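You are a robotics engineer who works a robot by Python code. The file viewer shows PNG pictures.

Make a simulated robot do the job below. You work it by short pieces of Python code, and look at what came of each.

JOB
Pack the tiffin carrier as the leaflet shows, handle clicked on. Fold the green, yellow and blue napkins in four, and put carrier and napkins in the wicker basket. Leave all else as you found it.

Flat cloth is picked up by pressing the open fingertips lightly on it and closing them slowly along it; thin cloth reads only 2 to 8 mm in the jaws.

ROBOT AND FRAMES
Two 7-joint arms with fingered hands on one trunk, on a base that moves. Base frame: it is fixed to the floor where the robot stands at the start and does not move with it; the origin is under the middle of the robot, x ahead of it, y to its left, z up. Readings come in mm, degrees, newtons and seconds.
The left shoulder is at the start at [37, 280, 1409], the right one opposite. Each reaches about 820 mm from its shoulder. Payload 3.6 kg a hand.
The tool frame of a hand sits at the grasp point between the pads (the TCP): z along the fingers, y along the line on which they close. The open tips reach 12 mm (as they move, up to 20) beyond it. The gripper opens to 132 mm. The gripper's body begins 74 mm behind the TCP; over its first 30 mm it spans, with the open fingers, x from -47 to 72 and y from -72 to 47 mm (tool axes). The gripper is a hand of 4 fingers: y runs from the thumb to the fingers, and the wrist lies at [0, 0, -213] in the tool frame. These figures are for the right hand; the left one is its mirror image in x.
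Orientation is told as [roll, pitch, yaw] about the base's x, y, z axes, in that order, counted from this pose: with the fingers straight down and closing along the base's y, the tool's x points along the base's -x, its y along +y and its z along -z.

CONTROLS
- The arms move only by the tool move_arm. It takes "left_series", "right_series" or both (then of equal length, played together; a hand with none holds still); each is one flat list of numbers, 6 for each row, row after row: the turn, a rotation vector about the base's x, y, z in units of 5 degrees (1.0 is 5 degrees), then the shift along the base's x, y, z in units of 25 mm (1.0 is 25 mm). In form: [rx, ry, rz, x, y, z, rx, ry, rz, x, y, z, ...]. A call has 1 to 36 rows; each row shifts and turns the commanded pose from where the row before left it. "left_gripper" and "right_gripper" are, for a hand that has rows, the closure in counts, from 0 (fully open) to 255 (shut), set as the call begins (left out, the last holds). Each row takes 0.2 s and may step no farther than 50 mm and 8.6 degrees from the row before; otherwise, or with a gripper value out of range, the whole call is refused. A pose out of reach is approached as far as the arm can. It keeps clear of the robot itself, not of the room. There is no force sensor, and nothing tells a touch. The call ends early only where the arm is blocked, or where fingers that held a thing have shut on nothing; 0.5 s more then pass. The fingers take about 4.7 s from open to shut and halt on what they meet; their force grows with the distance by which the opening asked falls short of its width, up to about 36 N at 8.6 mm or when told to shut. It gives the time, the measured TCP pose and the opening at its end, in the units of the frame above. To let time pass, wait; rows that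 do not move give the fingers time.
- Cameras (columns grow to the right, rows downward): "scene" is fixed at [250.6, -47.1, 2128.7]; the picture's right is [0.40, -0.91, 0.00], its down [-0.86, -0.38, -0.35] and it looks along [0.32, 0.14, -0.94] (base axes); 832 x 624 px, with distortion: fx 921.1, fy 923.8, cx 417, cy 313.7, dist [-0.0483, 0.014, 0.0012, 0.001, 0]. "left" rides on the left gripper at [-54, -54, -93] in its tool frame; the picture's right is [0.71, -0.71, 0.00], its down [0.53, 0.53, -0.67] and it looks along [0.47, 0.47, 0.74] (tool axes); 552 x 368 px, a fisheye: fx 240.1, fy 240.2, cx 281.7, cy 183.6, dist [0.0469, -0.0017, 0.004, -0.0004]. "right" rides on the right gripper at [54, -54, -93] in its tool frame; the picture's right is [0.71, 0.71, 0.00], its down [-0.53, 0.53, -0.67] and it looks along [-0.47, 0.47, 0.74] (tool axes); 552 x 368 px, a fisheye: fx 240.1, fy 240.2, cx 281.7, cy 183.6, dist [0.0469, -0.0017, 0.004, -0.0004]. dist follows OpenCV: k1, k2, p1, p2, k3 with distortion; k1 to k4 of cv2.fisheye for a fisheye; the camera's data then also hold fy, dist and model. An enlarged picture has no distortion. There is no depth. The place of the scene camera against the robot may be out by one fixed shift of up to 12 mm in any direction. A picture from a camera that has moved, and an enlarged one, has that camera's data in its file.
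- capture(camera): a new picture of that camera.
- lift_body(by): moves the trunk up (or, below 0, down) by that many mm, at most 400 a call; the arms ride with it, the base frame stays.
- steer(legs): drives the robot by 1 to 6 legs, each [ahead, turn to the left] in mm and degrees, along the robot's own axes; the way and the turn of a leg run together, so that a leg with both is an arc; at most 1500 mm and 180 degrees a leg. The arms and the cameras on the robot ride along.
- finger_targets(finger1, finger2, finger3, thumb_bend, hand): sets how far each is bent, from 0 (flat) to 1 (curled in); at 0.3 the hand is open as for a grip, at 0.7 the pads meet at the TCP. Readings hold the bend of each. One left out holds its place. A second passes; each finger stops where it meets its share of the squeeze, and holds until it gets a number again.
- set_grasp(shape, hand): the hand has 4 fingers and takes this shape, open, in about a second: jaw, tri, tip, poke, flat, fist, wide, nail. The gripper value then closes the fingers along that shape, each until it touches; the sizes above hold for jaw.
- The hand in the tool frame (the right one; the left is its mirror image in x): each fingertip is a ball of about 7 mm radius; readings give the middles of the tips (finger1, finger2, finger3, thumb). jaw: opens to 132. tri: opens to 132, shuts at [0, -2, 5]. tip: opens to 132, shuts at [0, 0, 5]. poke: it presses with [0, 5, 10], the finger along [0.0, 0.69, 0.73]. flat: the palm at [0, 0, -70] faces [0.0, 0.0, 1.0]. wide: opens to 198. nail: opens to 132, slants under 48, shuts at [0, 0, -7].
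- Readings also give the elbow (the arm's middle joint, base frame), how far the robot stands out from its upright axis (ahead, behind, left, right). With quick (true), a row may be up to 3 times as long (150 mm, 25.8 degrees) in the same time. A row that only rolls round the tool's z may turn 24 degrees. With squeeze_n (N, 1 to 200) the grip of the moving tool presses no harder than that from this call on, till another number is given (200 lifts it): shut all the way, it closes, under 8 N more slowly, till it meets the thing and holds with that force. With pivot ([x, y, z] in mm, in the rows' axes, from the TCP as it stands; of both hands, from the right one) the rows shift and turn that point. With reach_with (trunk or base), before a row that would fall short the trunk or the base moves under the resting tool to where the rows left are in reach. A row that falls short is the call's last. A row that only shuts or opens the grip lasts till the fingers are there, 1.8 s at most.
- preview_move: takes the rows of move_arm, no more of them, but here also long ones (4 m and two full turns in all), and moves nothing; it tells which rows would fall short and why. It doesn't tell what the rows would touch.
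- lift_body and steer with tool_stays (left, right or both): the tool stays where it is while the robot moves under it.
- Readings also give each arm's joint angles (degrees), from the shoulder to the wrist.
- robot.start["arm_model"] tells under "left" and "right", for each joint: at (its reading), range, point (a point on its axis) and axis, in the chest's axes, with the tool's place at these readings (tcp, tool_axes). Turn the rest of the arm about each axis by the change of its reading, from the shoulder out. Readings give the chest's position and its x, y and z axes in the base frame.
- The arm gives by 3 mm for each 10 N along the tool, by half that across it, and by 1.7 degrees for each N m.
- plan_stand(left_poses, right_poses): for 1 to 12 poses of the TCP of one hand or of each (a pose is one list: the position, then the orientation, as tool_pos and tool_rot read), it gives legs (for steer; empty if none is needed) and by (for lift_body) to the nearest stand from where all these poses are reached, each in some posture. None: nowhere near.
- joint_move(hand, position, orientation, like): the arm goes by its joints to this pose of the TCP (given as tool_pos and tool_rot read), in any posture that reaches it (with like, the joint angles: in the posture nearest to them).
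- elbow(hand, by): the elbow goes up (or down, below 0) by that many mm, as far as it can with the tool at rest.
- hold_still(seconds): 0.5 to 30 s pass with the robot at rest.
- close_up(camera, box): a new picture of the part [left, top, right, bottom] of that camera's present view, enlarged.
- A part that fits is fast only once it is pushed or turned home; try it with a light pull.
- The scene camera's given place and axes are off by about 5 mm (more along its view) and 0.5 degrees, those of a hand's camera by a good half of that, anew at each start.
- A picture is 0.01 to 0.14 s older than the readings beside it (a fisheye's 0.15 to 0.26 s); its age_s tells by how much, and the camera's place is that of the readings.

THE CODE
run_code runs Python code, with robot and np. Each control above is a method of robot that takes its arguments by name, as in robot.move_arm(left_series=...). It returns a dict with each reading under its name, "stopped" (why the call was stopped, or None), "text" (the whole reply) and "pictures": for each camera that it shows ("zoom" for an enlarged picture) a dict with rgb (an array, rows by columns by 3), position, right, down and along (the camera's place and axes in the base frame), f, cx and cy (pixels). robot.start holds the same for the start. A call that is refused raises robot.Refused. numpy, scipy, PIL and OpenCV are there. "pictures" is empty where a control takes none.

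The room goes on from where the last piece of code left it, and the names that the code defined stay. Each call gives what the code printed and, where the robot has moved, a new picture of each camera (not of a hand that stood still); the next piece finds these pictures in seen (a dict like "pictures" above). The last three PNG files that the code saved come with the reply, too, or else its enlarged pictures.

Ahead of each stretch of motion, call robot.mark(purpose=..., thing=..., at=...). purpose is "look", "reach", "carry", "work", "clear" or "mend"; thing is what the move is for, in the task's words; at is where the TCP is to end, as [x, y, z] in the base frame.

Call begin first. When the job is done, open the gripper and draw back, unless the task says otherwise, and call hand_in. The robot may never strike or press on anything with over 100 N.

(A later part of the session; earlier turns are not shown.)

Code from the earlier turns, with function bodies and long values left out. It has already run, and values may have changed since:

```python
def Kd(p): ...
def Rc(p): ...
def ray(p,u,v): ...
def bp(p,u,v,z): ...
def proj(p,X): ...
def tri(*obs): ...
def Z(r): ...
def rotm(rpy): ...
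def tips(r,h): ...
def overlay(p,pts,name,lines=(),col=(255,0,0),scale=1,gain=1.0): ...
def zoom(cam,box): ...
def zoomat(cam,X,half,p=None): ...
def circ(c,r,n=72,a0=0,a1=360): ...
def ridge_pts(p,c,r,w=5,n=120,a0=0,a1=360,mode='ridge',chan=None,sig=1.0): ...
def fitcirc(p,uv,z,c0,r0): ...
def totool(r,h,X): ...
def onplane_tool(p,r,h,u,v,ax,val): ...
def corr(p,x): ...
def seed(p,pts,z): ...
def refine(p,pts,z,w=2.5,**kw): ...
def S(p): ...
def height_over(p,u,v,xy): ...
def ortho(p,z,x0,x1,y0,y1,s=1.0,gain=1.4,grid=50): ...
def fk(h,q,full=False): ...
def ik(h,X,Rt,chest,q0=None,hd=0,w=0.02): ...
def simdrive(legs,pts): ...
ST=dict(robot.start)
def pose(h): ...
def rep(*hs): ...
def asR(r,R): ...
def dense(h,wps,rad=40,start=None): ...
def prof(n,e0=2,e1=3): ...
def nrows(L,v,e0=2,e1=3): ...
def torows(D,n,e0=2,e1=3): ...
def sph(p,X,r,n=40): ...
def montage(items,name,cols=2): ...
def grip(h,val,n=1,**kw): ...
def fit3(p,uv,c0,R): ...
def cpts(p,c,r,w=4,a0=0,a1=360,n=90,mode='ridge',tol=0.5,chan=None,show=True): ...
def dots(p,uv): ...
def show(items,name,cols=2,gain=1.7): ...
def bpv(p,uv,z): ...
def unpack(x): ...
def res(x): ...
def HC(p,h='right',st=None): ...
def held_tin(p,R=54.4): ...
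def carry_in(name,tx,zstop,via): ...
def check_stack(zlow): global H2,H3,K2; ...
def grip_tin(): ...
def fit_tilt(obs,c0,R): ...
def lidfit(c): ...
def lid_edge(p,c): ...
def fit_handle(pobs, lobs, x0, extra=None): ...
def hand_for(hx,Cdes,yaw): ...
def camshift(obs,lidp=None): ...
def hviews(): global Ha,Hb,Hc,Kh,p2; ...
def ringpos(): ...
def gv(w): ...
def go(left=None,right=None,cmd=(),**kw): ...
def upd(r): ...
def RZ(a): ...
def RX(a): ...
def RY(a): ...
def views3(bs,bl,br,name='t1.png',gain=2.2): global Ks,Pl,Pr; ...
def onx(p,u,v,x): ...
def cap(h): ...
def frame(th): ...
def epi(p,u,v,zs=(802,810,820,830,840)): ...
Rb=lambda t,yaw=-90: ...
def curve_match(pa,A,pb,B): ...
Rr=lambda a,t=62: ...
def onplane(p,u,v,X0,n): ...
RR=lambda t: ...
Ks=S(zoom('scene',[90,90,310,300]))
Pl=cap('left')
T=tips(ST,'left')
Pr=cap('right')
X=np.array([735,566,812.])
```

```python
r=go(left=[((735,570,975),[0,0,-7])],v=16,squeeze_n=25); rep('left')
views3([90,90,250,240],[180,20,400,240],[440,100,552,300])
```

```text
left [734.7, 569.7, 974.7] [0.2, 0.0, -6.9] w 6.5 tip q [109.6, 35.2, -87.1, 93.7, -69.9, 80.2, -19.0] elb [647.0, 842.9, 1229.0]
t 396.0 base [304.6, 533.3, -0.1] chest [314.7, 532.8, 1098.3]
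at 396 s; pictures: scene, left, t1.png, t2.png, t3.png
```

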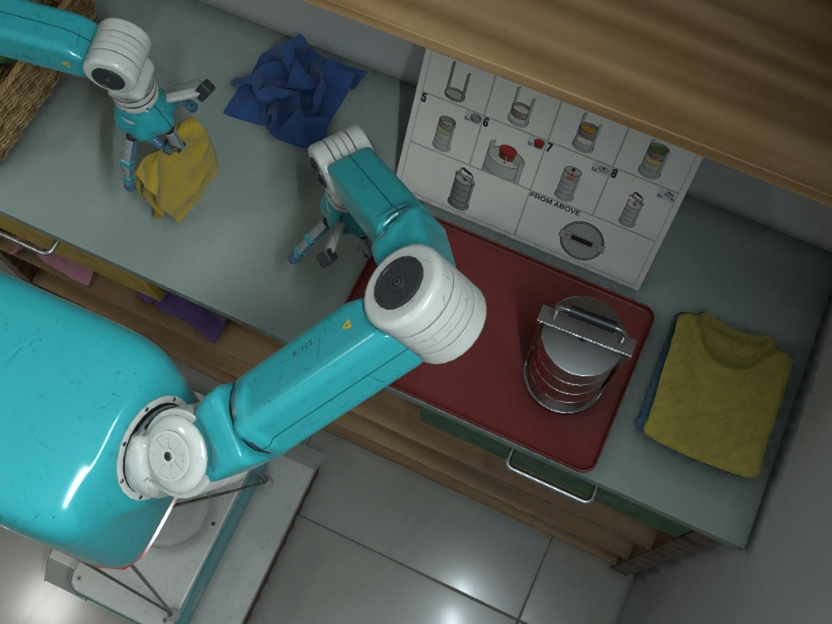

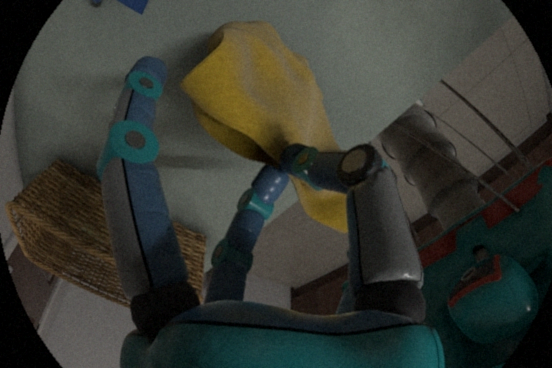

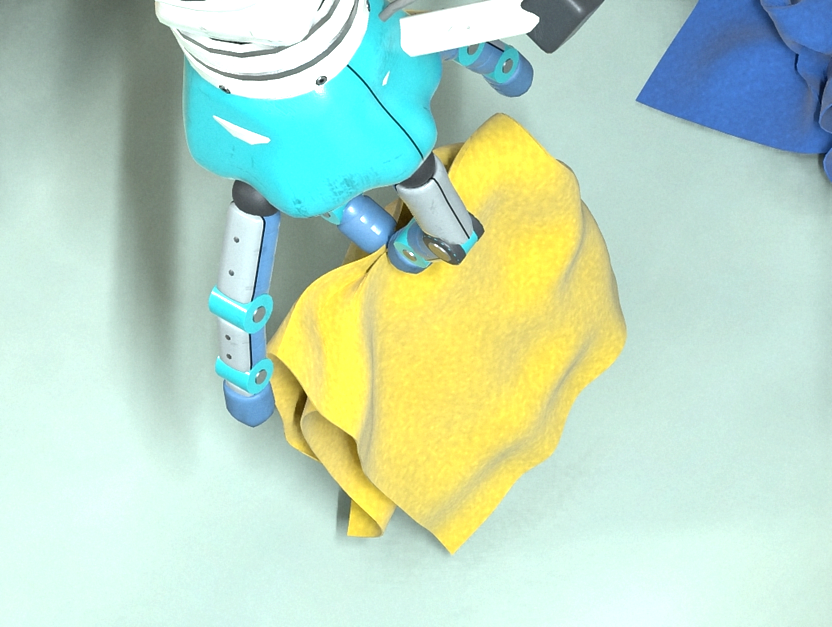

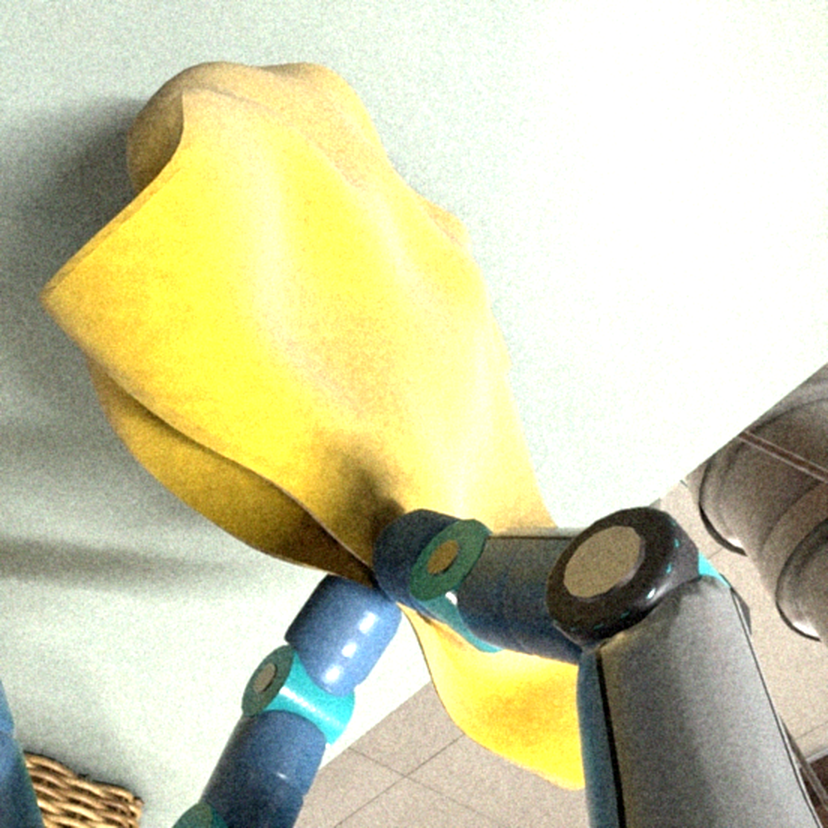

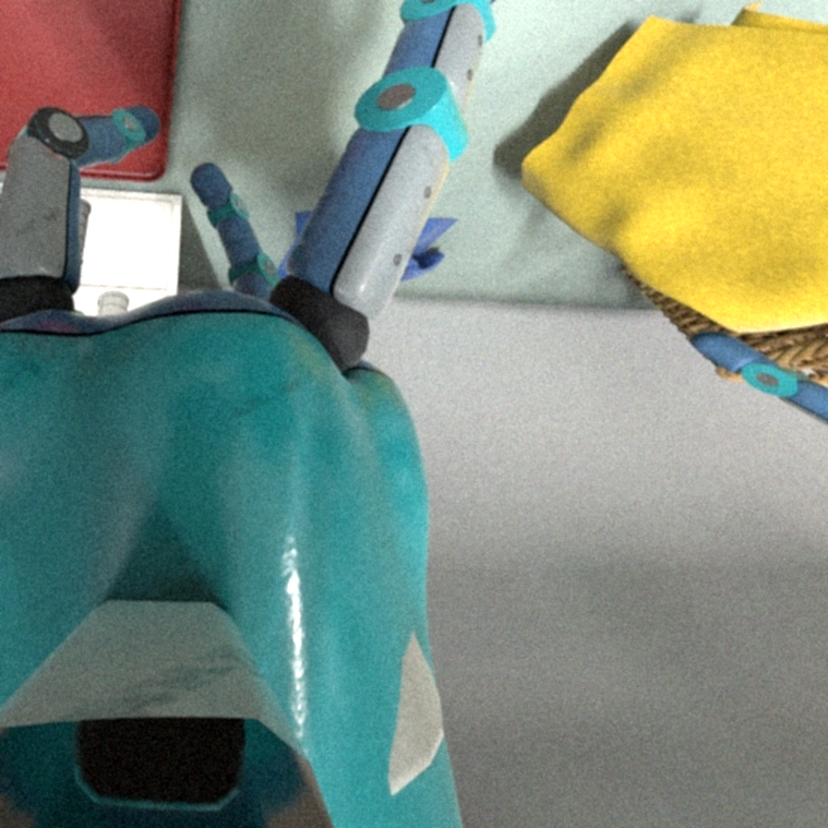

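```python
robot.mark(purpose='carry',thing='yellow napkin (folded) to basket',at=[828,995,838])
Lp=[((738,700,1075),[0,0,-30]),((800,880,1100),Rb(14,-72)),((895,995,1100),Rb(25)),((952,995,1065),Rb(27)),((955,995,1000),Rb(27))]
r=go(left=Lp,v=30,rad=40,squeeze_n=25); rep('left')
Pl=cap('left'); overlay(Pl,[],'t2.png',gain=3,scale=1.8)
Ks=S(zoom('scene',[0,0,80,70])); overlay(Ks,[],'t3.png',gain=2.8)
```

```text
left [955.1, 995.2, 999.9] [26.7, 0.2, -90.1] w 6.5 tip q [87.2, 69.2, -76.1, 63.2, -86.7, 67.4, -166.5] elb [572.0, 1030.0, 1169.9]
t 401.7 base [304.6, 533.3, -0.1] chest [314.7, 532.9, 1098.4]
at 402 s; pictures: scene, left, t2.png, t3.png
```

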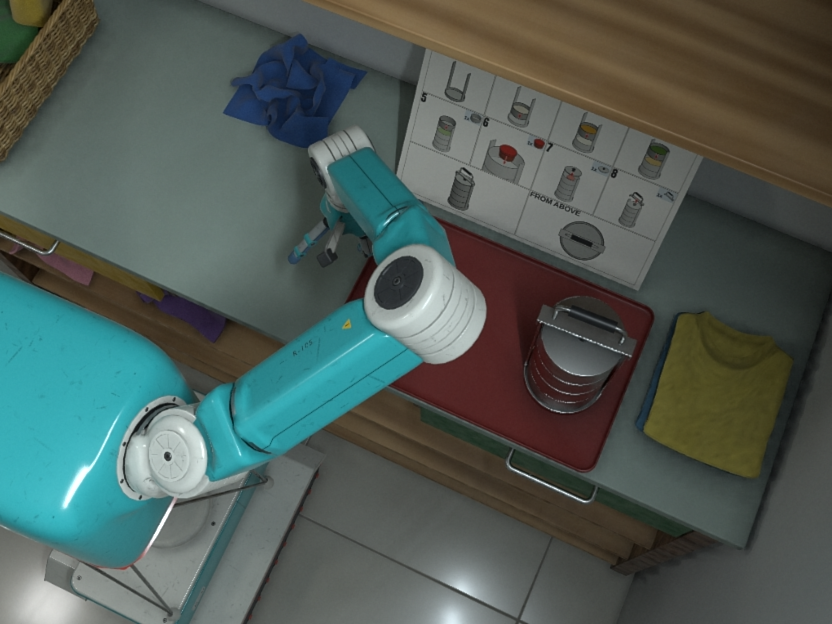

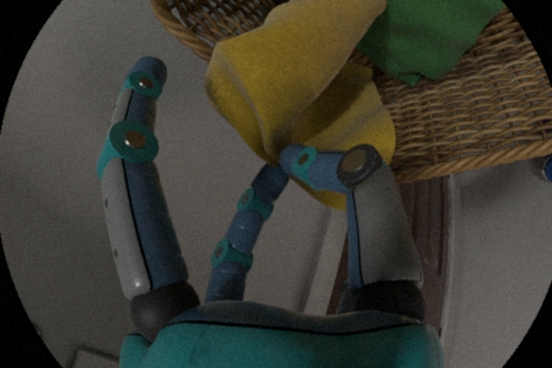

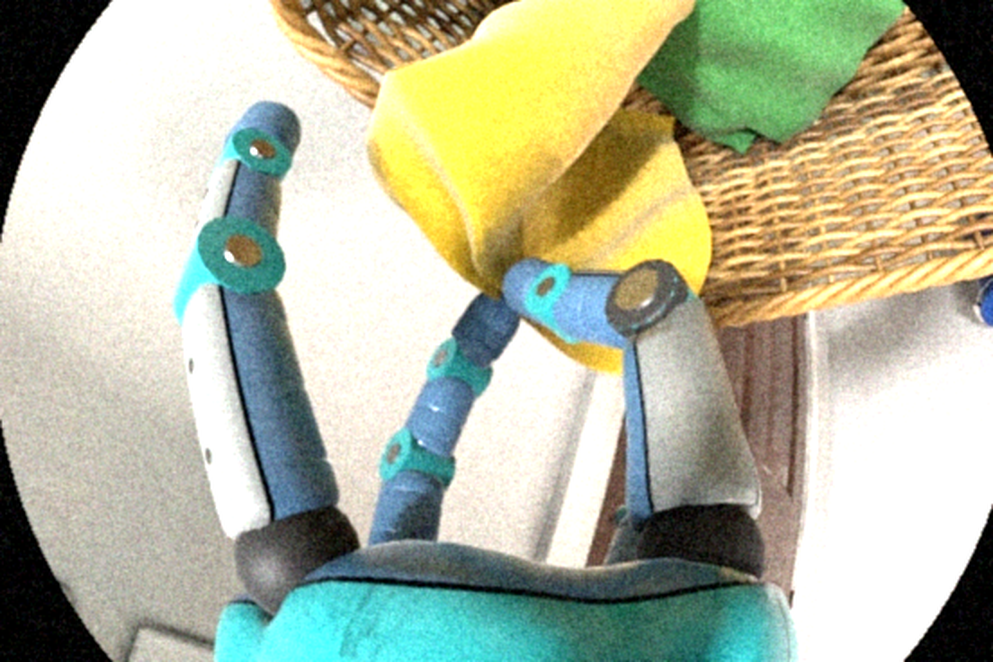

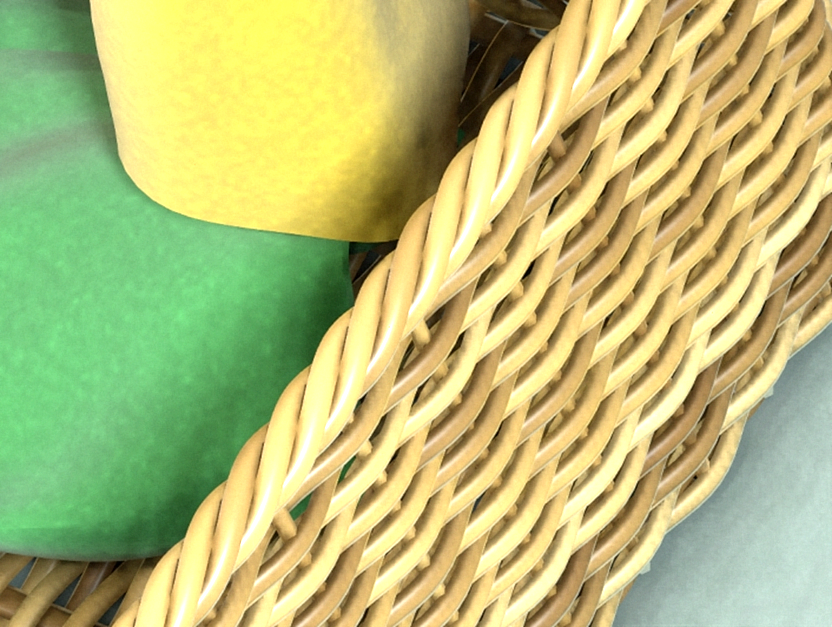

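```python
Pl=cap('left'); Ks=S(zoom('scene',[0,0,80,70]))
zs=(840,860,880,900)
pts=[bp(Ks,u_,v_,z) for (u_,v_) in [(122,165),(200,220),(390,240)] for z in zs]
print(np.round(pts))
overlay(Pl,pts,'t2.png',gain=2.6,scale=1.8)
P2=HC(zoom('left',[200,0,410,210]),'left'); overlay(P2,[],'t1.png',gain=2.3,scale=1.5)
overlay(Ks,[],'t3.png',gain=2.0)
```

```text
[[ 900. 1003.  840.]
 [ 890.  986.  860.]
 [ 880.  970.  880.]
 [ 870.  953.  900.]
 [ 895.  981.  840.]
 [ 885.  965.  860.]
 [ 875.  949.  880.]
 [ 865.  933.  900.]
 [ 906.  945.  840.]
 [ 896.  929.  860.]
 [ 886.  914.  880.]
 [ 876.  898.  900.]]
at 404 s; pictures: t2.png, t1.png, t3.png
```

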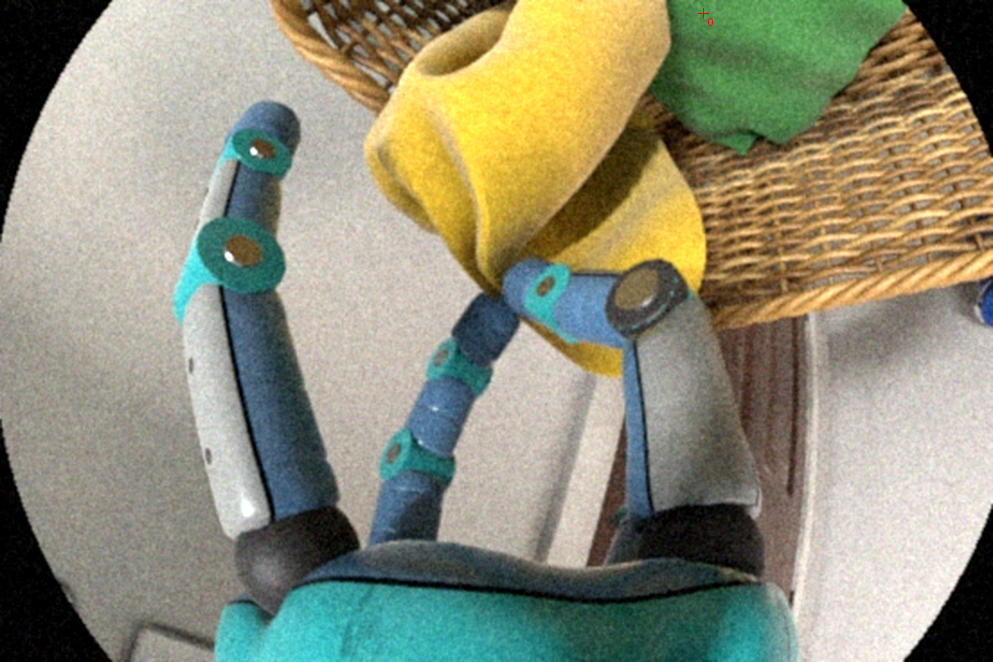

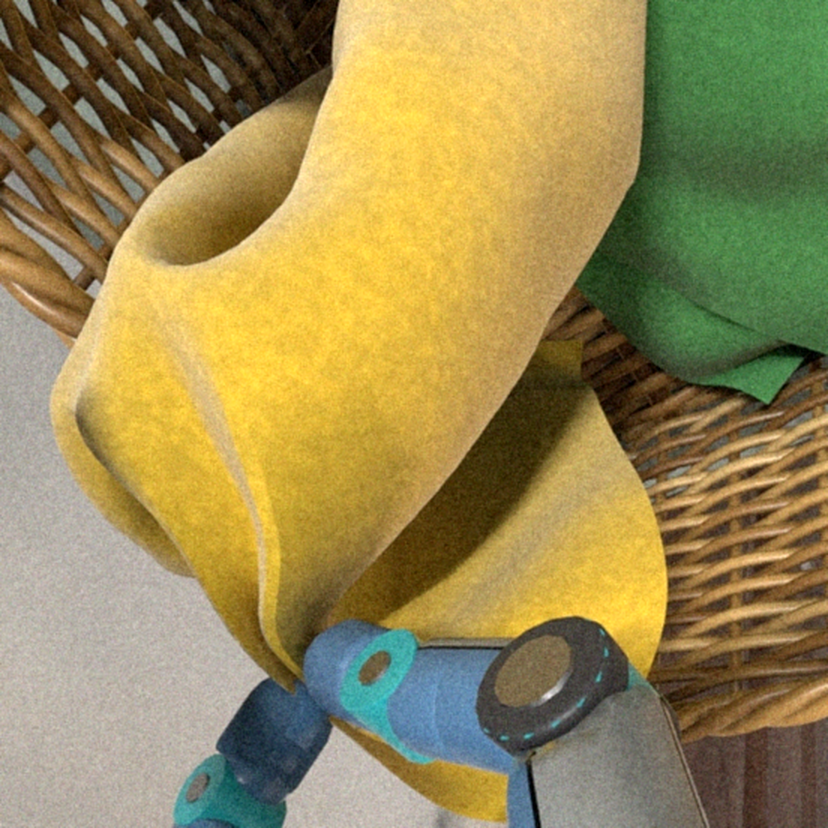

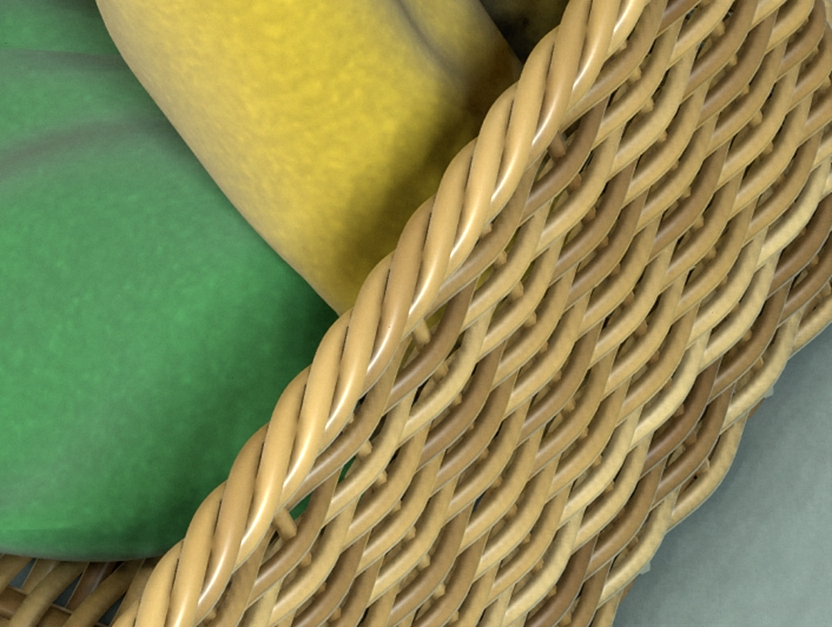

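```python
r=robot.capture(camera='left'); print({k:r[k] for k in r if k in('time','left_grip_width','left_bend')})
Pl=HC(r['pictures']['left'],'left'); overlay(Pl,[],'t2.png',gain=2.6,scale=1.8)
Pr=cap('right'); overlay(Pr,[],'t3.png',gain=2.4,scale=1.5)
print(ST['left_bend'],np.round([totool(ST,'left',t) for t in tips(ST,'left')],1))
```

```text
{}
[0.28, 0.72, 0.27, 0.66] [[-74.9  -0.1   3.5]
 [  0.9   2.4   4.5]
 [ 76.3   0.3   4.3]
 [  0.2 -10.2   3.6]]
at 404 s; pictures: t2.png, t3.png
```

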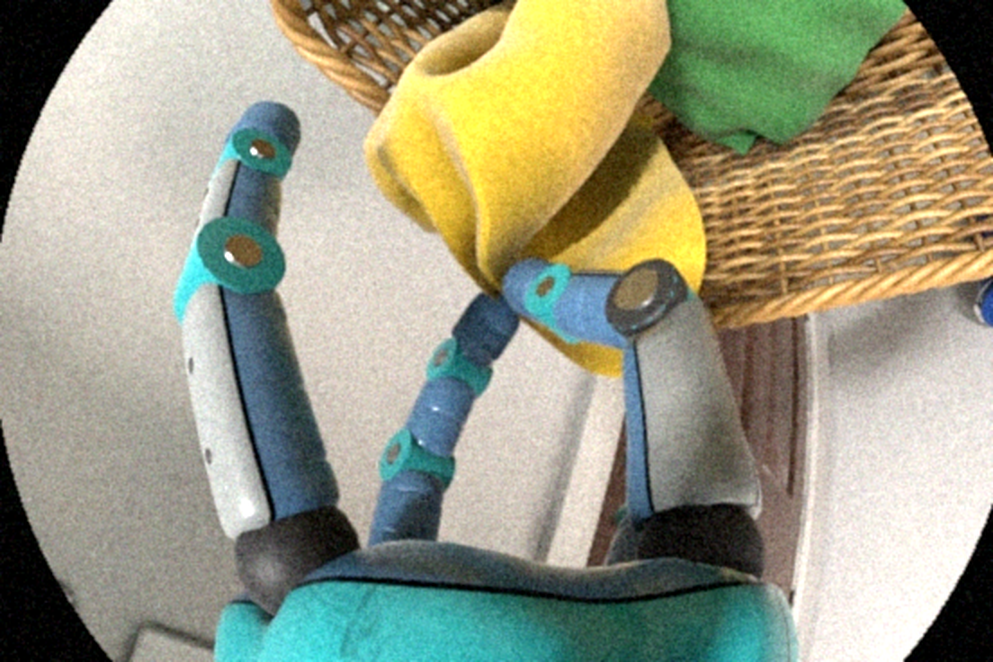

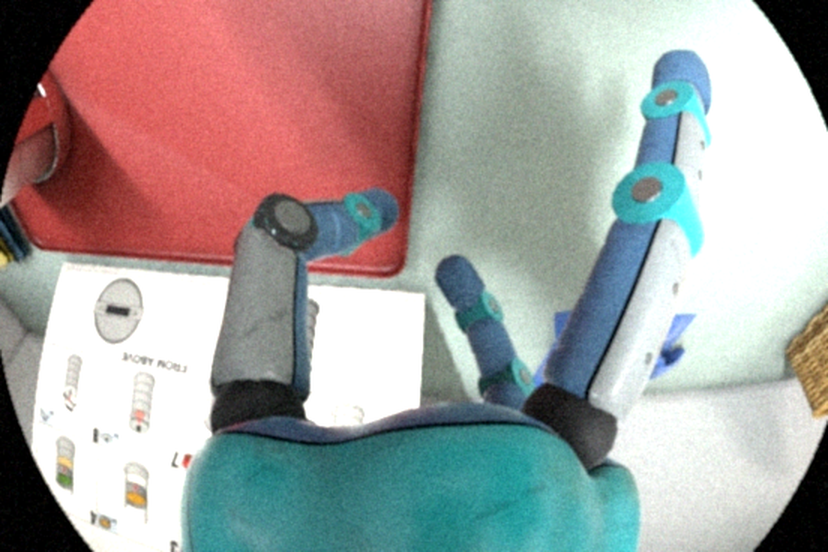

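```python
r=go(left=[((957,995,975),Rb(27)),((935,995,940),Rb(27)),((895,995,900),Rb(28))],v=11,rad=25,squeeze_n=25); rep('left')
Pl=cap('left'); overlay(Pl,[],'t2.png',gain=3,scale=1.8)
Ks=S(zoom('scene',[0,0,80,70])); overlay(Ks,[],'t3.png',gain=2.4)
```

```text
left [894.9, 994.8, 900.3] [28.0, -0.3, -90.1] w 6.5 tip q [76.6, 79.8, -81.2, 86.3, -93.5, 51.5, -152.7] elb [520.9, 1073.0, 1149.1]
t 407.3 base [304.6, 533.3, -0.1] chest [314.6, 532.9, 1098.5]
at 408 s; pictures: scene, left, t2.png, t3.png
```

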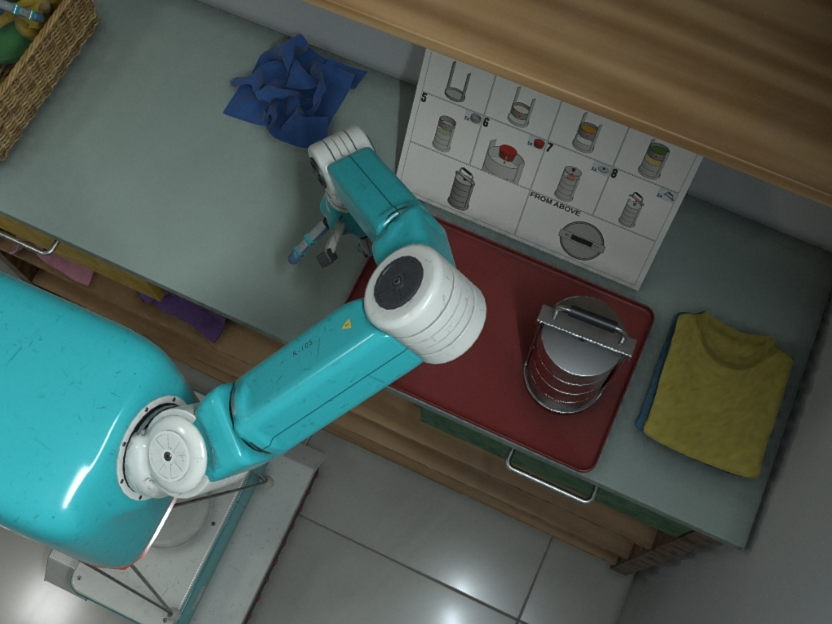

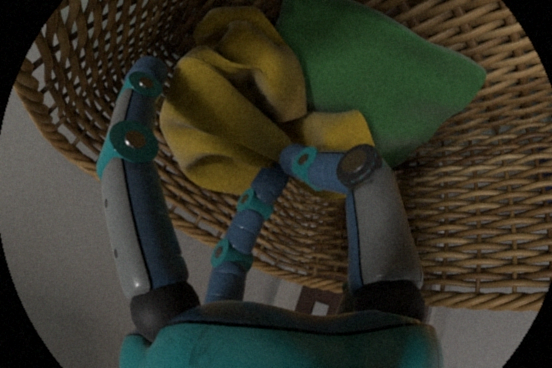

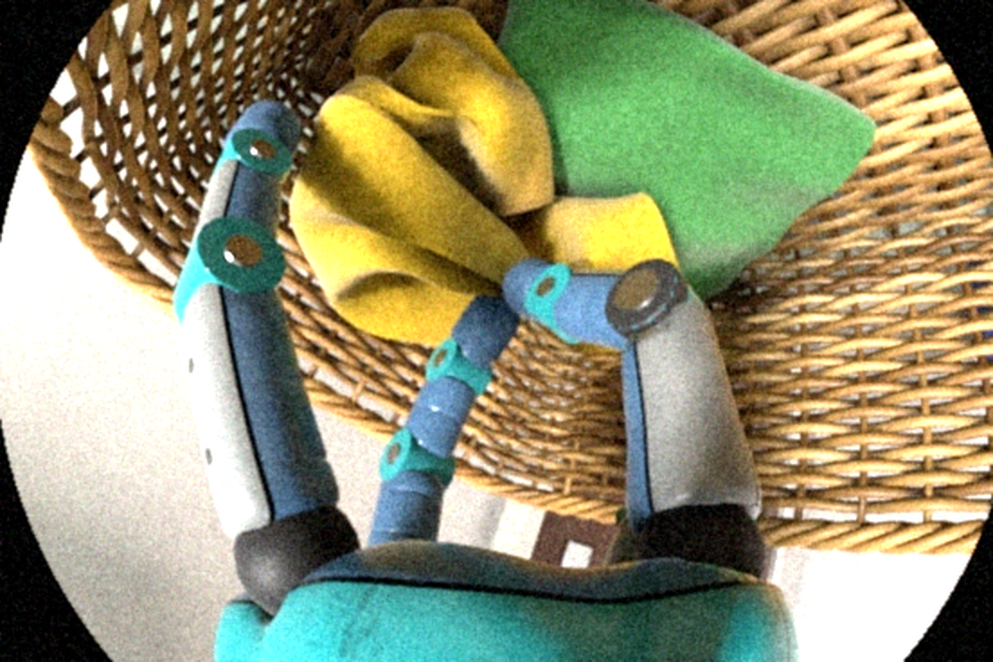

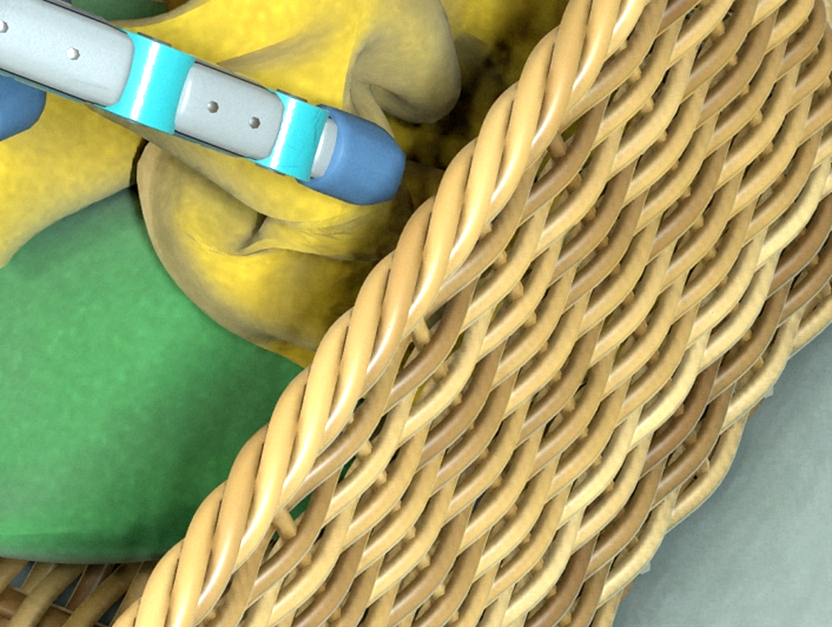

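```python
robot.mark(purpose='mend',thing='yellow napkin (take it out to smooth it)',at=[730,750,1000])
Lp=[((900,995,1000),Rb(24)),((880,990,1105),Rb(22)),((770,860,1105),Rb(8,-55)),((730,750,1080),[0,0,-10]),((730,745,1010),[0,0,0])]
r=go(left=Lp,v=30,rad=40,squeeze_n=25); rep('left')
```

```text
left [729.1, 745.5, 1010.1] [0.1, 0.5, -0.1] w 6.5 tip q [105.4, 65.3, -84.2, 109.4, -68.8, 86.2, -25.9] elb [581.1, 992.8, 1235.0]
t 413.1 base [304.6, 533.3, -0.1] chest [314.7, 533.0, 1098.1]
at 413 s; pictures: scene, left
```

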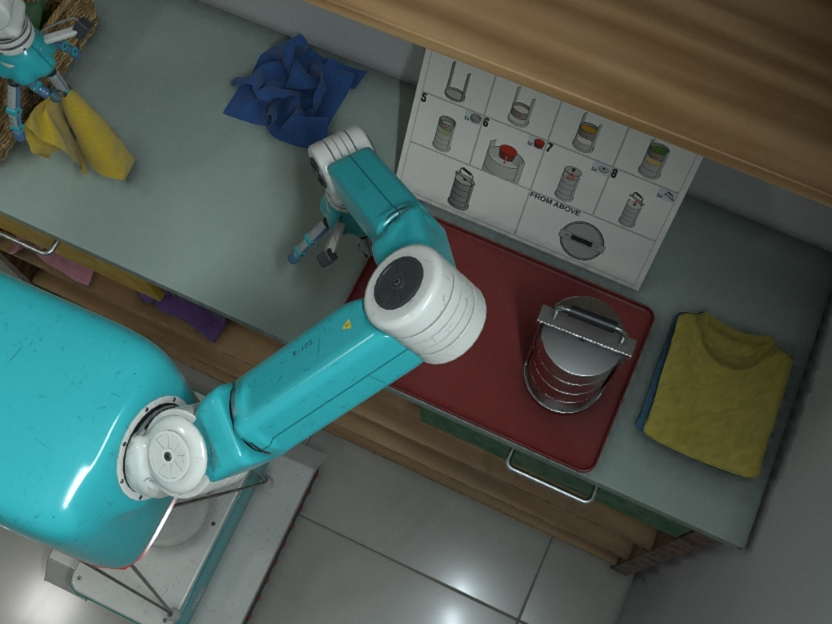

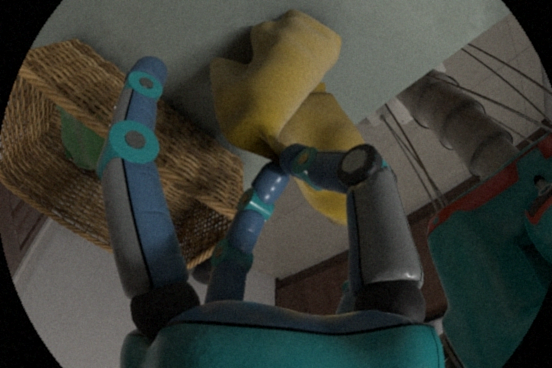

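```python
views3([0,20,170,180],[150,0,430,260],[470,100,552,260])
```

```text
at 414 s; pictures: t1.png, t2.png, t3.png
```

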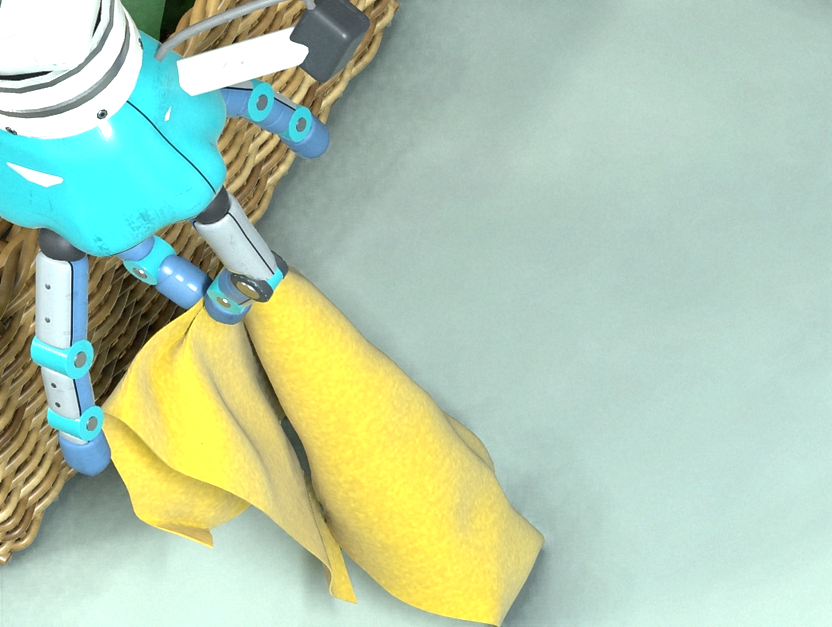

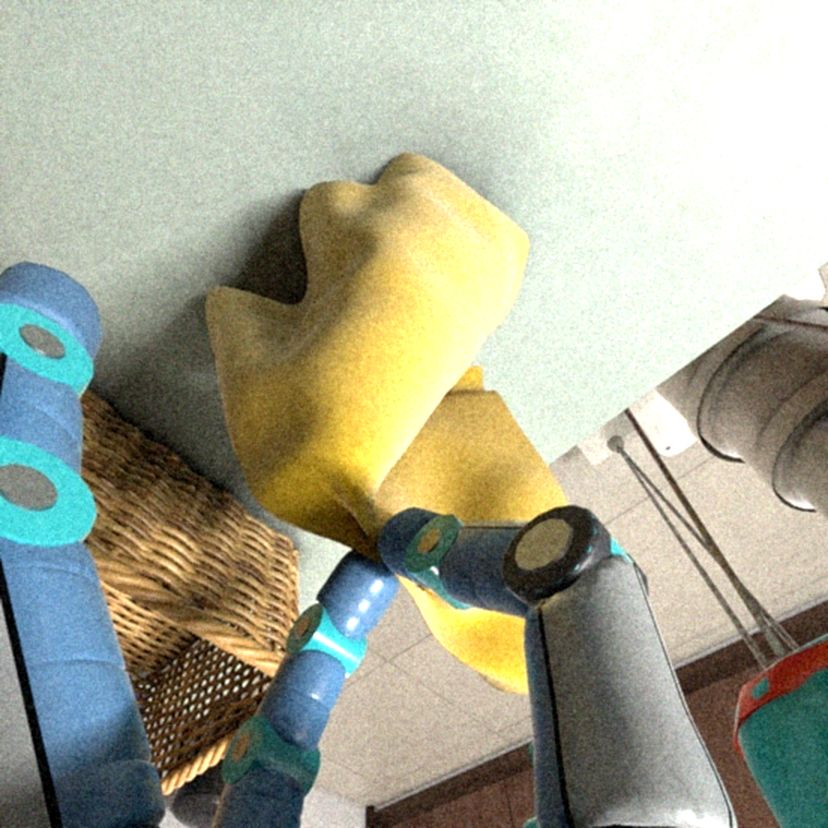

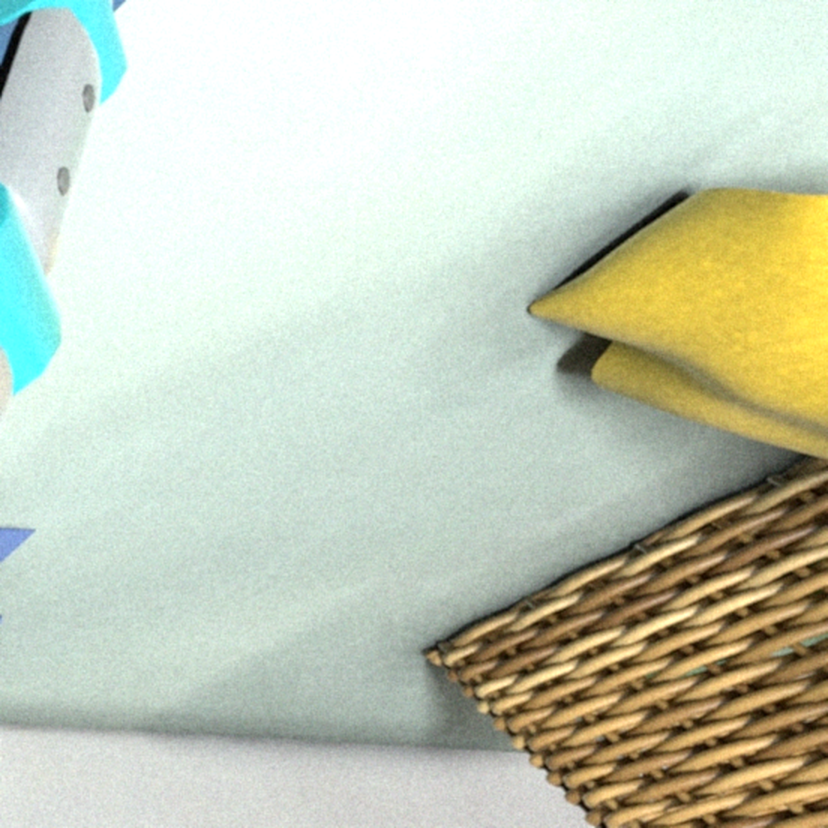

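```python
robot.mark(purpose='mend',thing='yellow napkin (take a corner again)',at=[690,540,920])
Lp=[((725,720,1070),None),((720,590,1075),[0,0,0])]
Rp=[((700,350,945),Rr(0,35)),((665,420,950),Rr(-5,62))]
r=go(left=Lp,right=Rp,v=22,rg=gv(36),hold=3,squeeze_n=25); rep('left','right')
```

```text
left [720.0, 590.1, 1075.3] [0.1, -0.3, 0.3] w 6.5 tip q [117.7, 41.4, -81.9, 93.1, -61.3, 89.5, -14.2] elb [620.9, 861.9, 1278.1]
right [664.3, 420.0, 950.6] [0.7, 61.7, -94.6] w 35.8 tip q [80.7, 80.3, -90.7, 131.9, 144.2, -16.2, 23.3] elb [521.1, -6.1, 1157.9]
t 419.7 base [304.6, 533.3, -0.1] chest [314.6, 532.9, 1098.3]
at 420 s; pictures: scene, right, left
```

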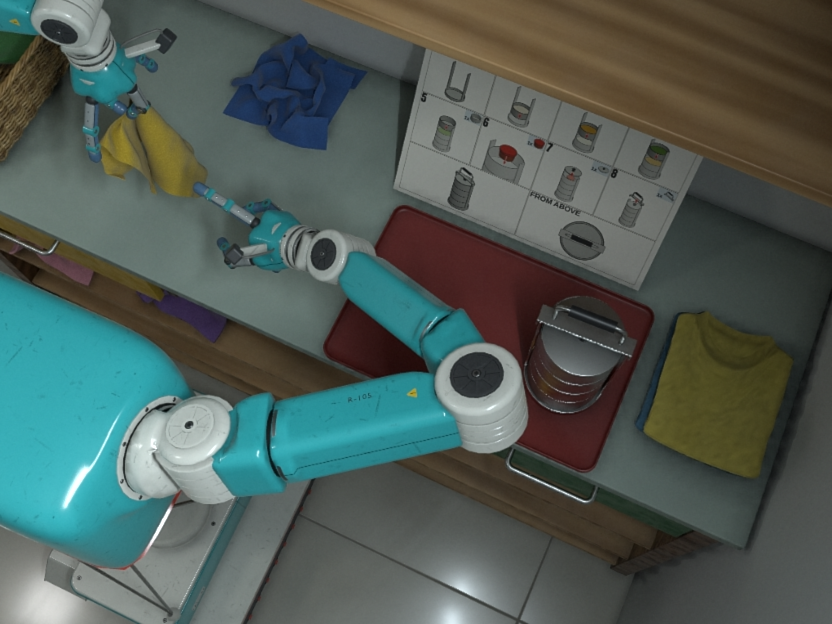

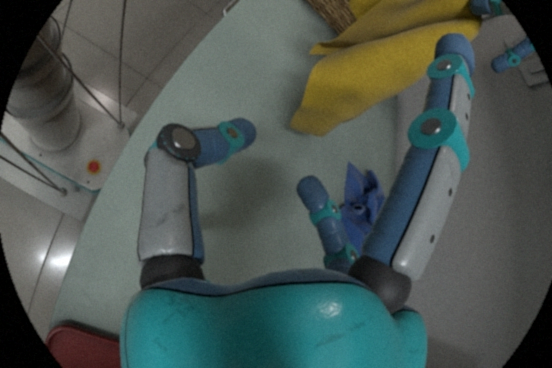

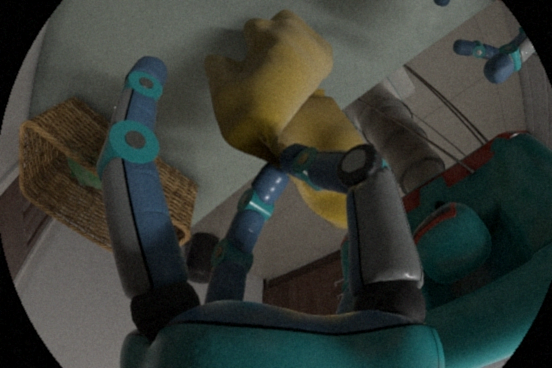

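```python
views3([80,90,250,250],[180,0,420,240],[220,0,440,200])
```

```text
at 420 s; pictures: t1.png, t2.png, t3.png
```

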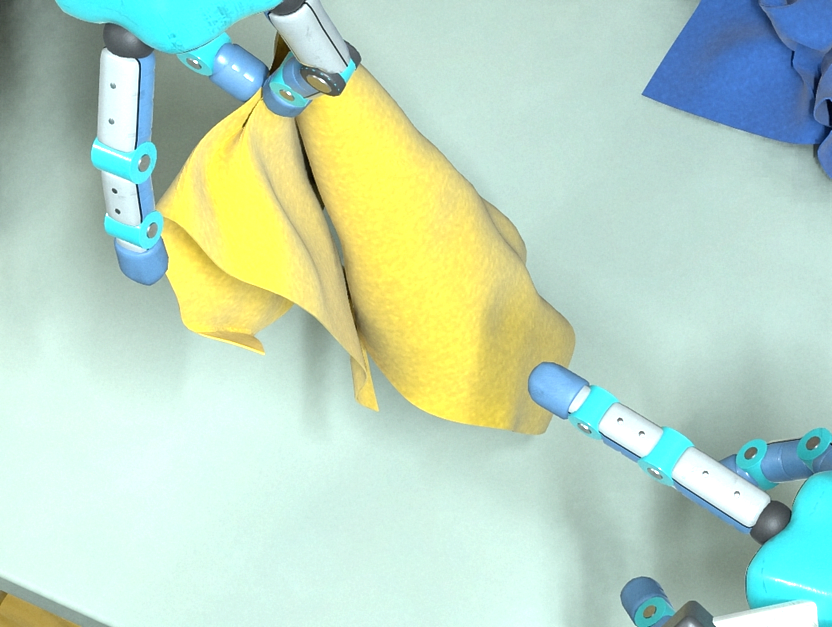

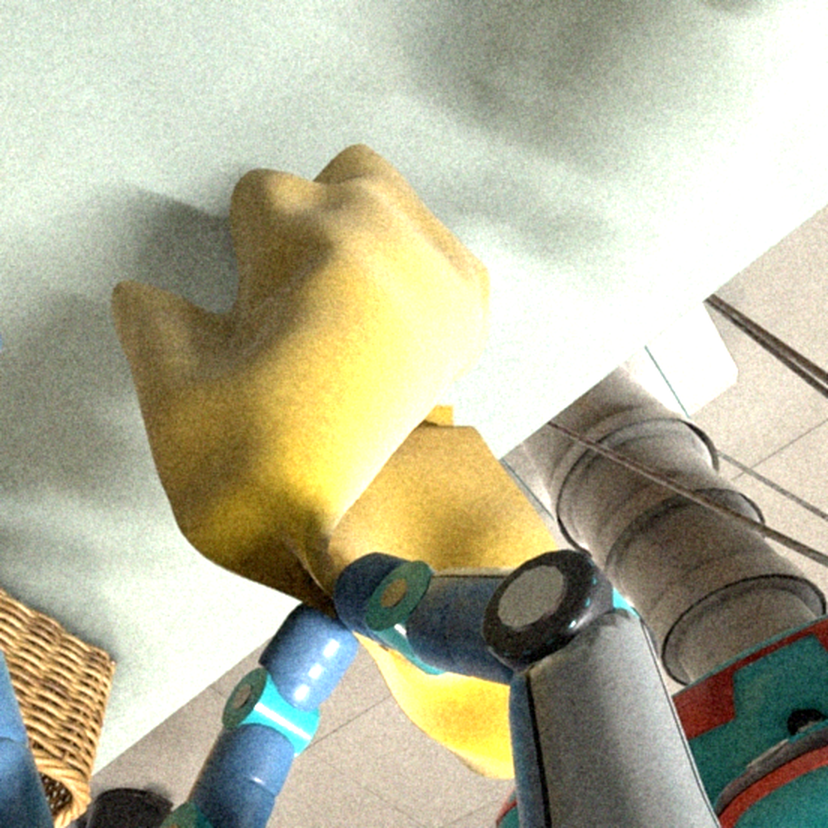

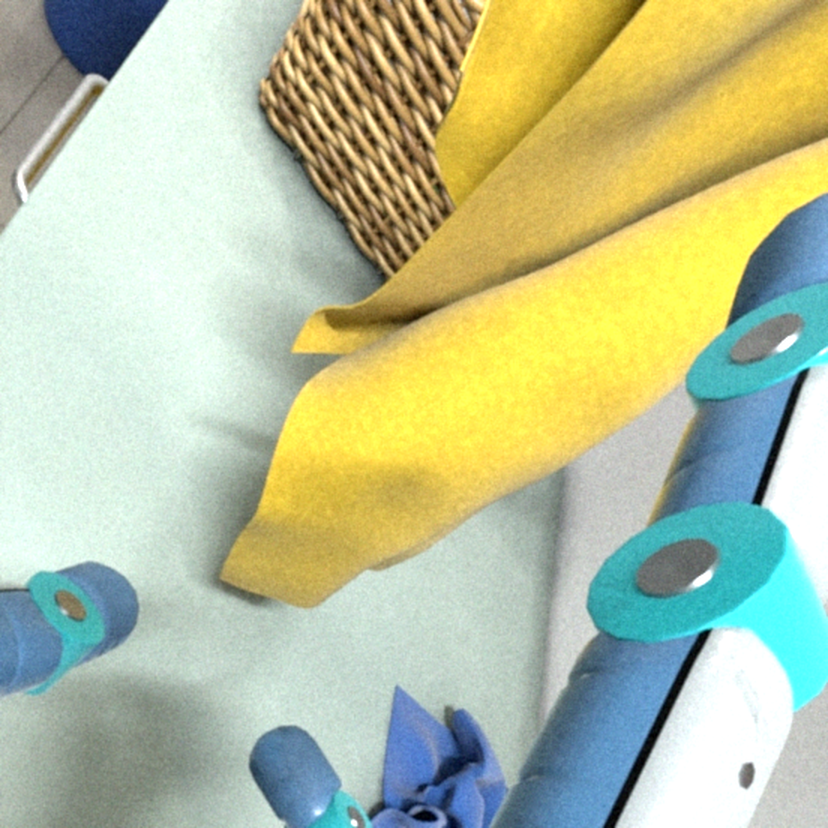

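```python
views3([130,160,190,210],[280,70,350,140],[290,20,360,80])
```

```text
at 420 s; pictures: t1.png, t2.png, t3.png
```

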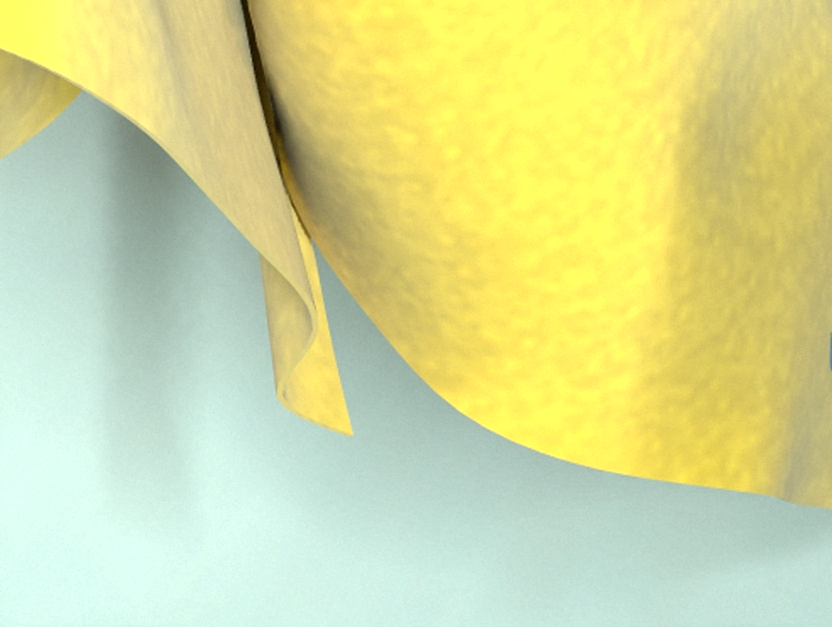

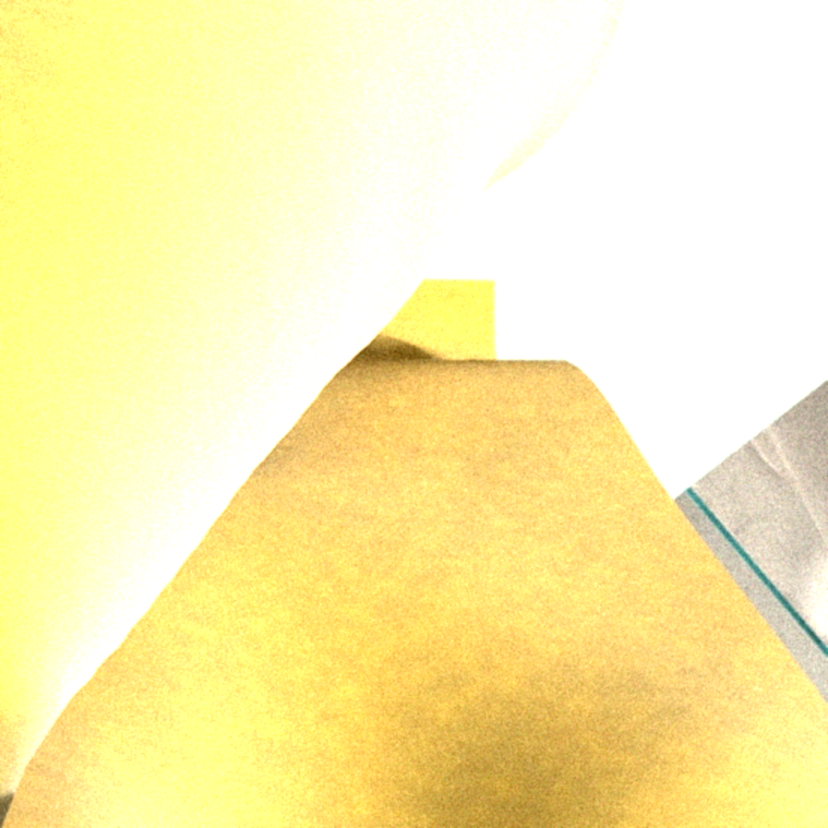

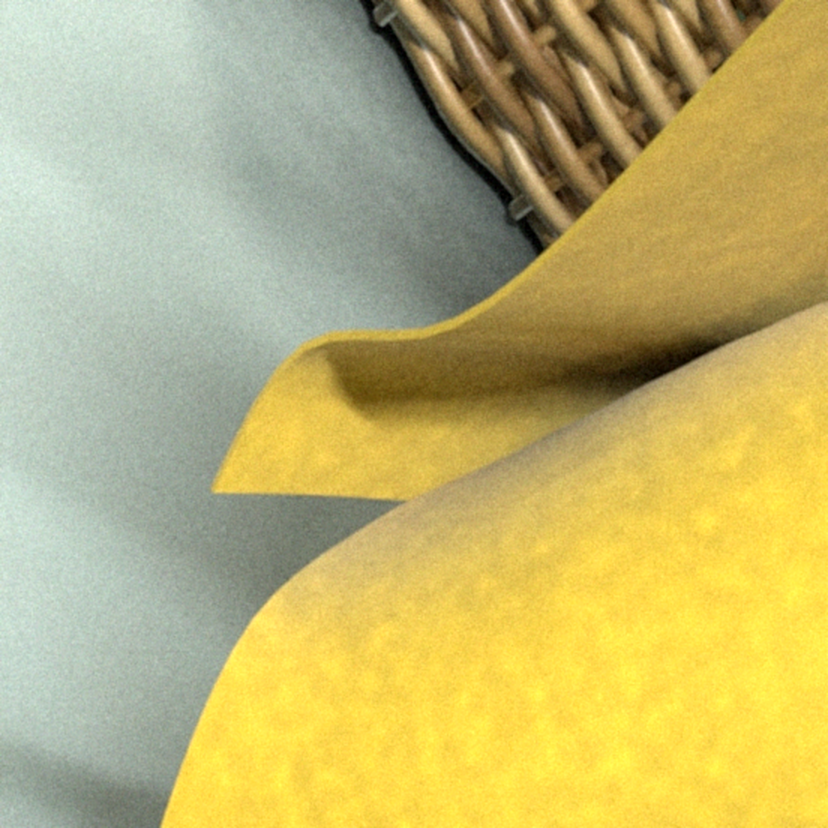

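```python
s=1.5
print('tip',tri((Ks,353,435),(Pl,495/s,281/s),(Pr,212/s,492/s)),tri((Ks,353,435),(Pl,495/s,281/s)))
print('kink1',tri((Ks,280,398),(Pr,310/s,342/s)))
print('kink2',tri((Ks,314,312),(Pl,578/s,364/s),(Pr,440/s,330/s)))
EV=np.array([(440,330),(540,255),(620,180),(790,0)])/s
for t in curve_match(Ks,[(260,252),(200,185),(140,125)],Pr,EV): print('v',t)
EB=np.array([(212,492),(300,494),(410,501),(600,510)])/s
for t in curve_match(Ks,[(335,350),(322,290),(313,245)],Pr,EB): print('b',t)
ER=np.array([(828,303),(600,408),(410,501),(290,578),(230,660),(163,820)])/s
for t in curve_match(Ks,[(320,255),(380,335),(450,405),(560,457)],Pr,ER): print('lobe',t)
```

```text
tip (array([676.1, 568.6, 913.7]), [1.9, 0.9, 2.4]) (array([677.2, 568.3, 912.8]), [0.8, 0.8])
kink1 (array([670.6, 568.5, 930.9]), [1.3, 1.3])
kink2 (array([676.7, 564.5, 942.3]), [2.6, 0.1, 2.5])
v (array([670.1, 556. , 976.8]), [1.0, 1.0])
v (array([675.8, 569.4, 971.7]), [1.9, 1.9])
v (array([680.2, 580.9, 969.4]), [2.4, 2.4])
b (array([682.3, 568.9, 924.6]), [0.0, 0.0])
b (array([688. , 573.4, 926.3]), [0.0, 0.0])
b (array([692.3, 576.6, 927.7]), [0.1, 0.1])
lobe (array([688.4, 570.7, 936.3]), [0.0, 0.0])
lobe (array([682.2, 559.3, 935.7]), [0.0, 0.0])
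lobe (array([675.6, 544.6, 941.1]), [0.0, 0.0])
lobe (array([666.2, 517.5, 965.5]), [0.0, 0.0])
at 420 s; pictures: none, as the robot has not moved
```

```python
r=go(left=[((720,590,1078),[0,0,48])],right=[((680,465,940),Rr(-8,62))],v=16,rg=gv(26),hold=3,squeeze_n=25); rep('left','right')
```

```text
left [720.3, 590.1, 1078.2] [0.2, 0.0, 47.8] w 6.5 tip q [122.5, 41.7, -88.3, 92.3, -56.6, 86.1, 30.3] elb [610.1, 857.0, 1297.0]
right [679.8, 464.9, 939.9] [-0.4, 62.1, -98.0] w 25.9 tip q [88.3, 70.4, -98.8, 129.5, 137.7, -5.9, 34.0] elb [566.9, 30.9, 1163.9]
t 424.5 base [304.6, 533.3, -0.1] chest [314.8, 533.1, 1097.7]
at 425 s; pictures: scene, right, left
```

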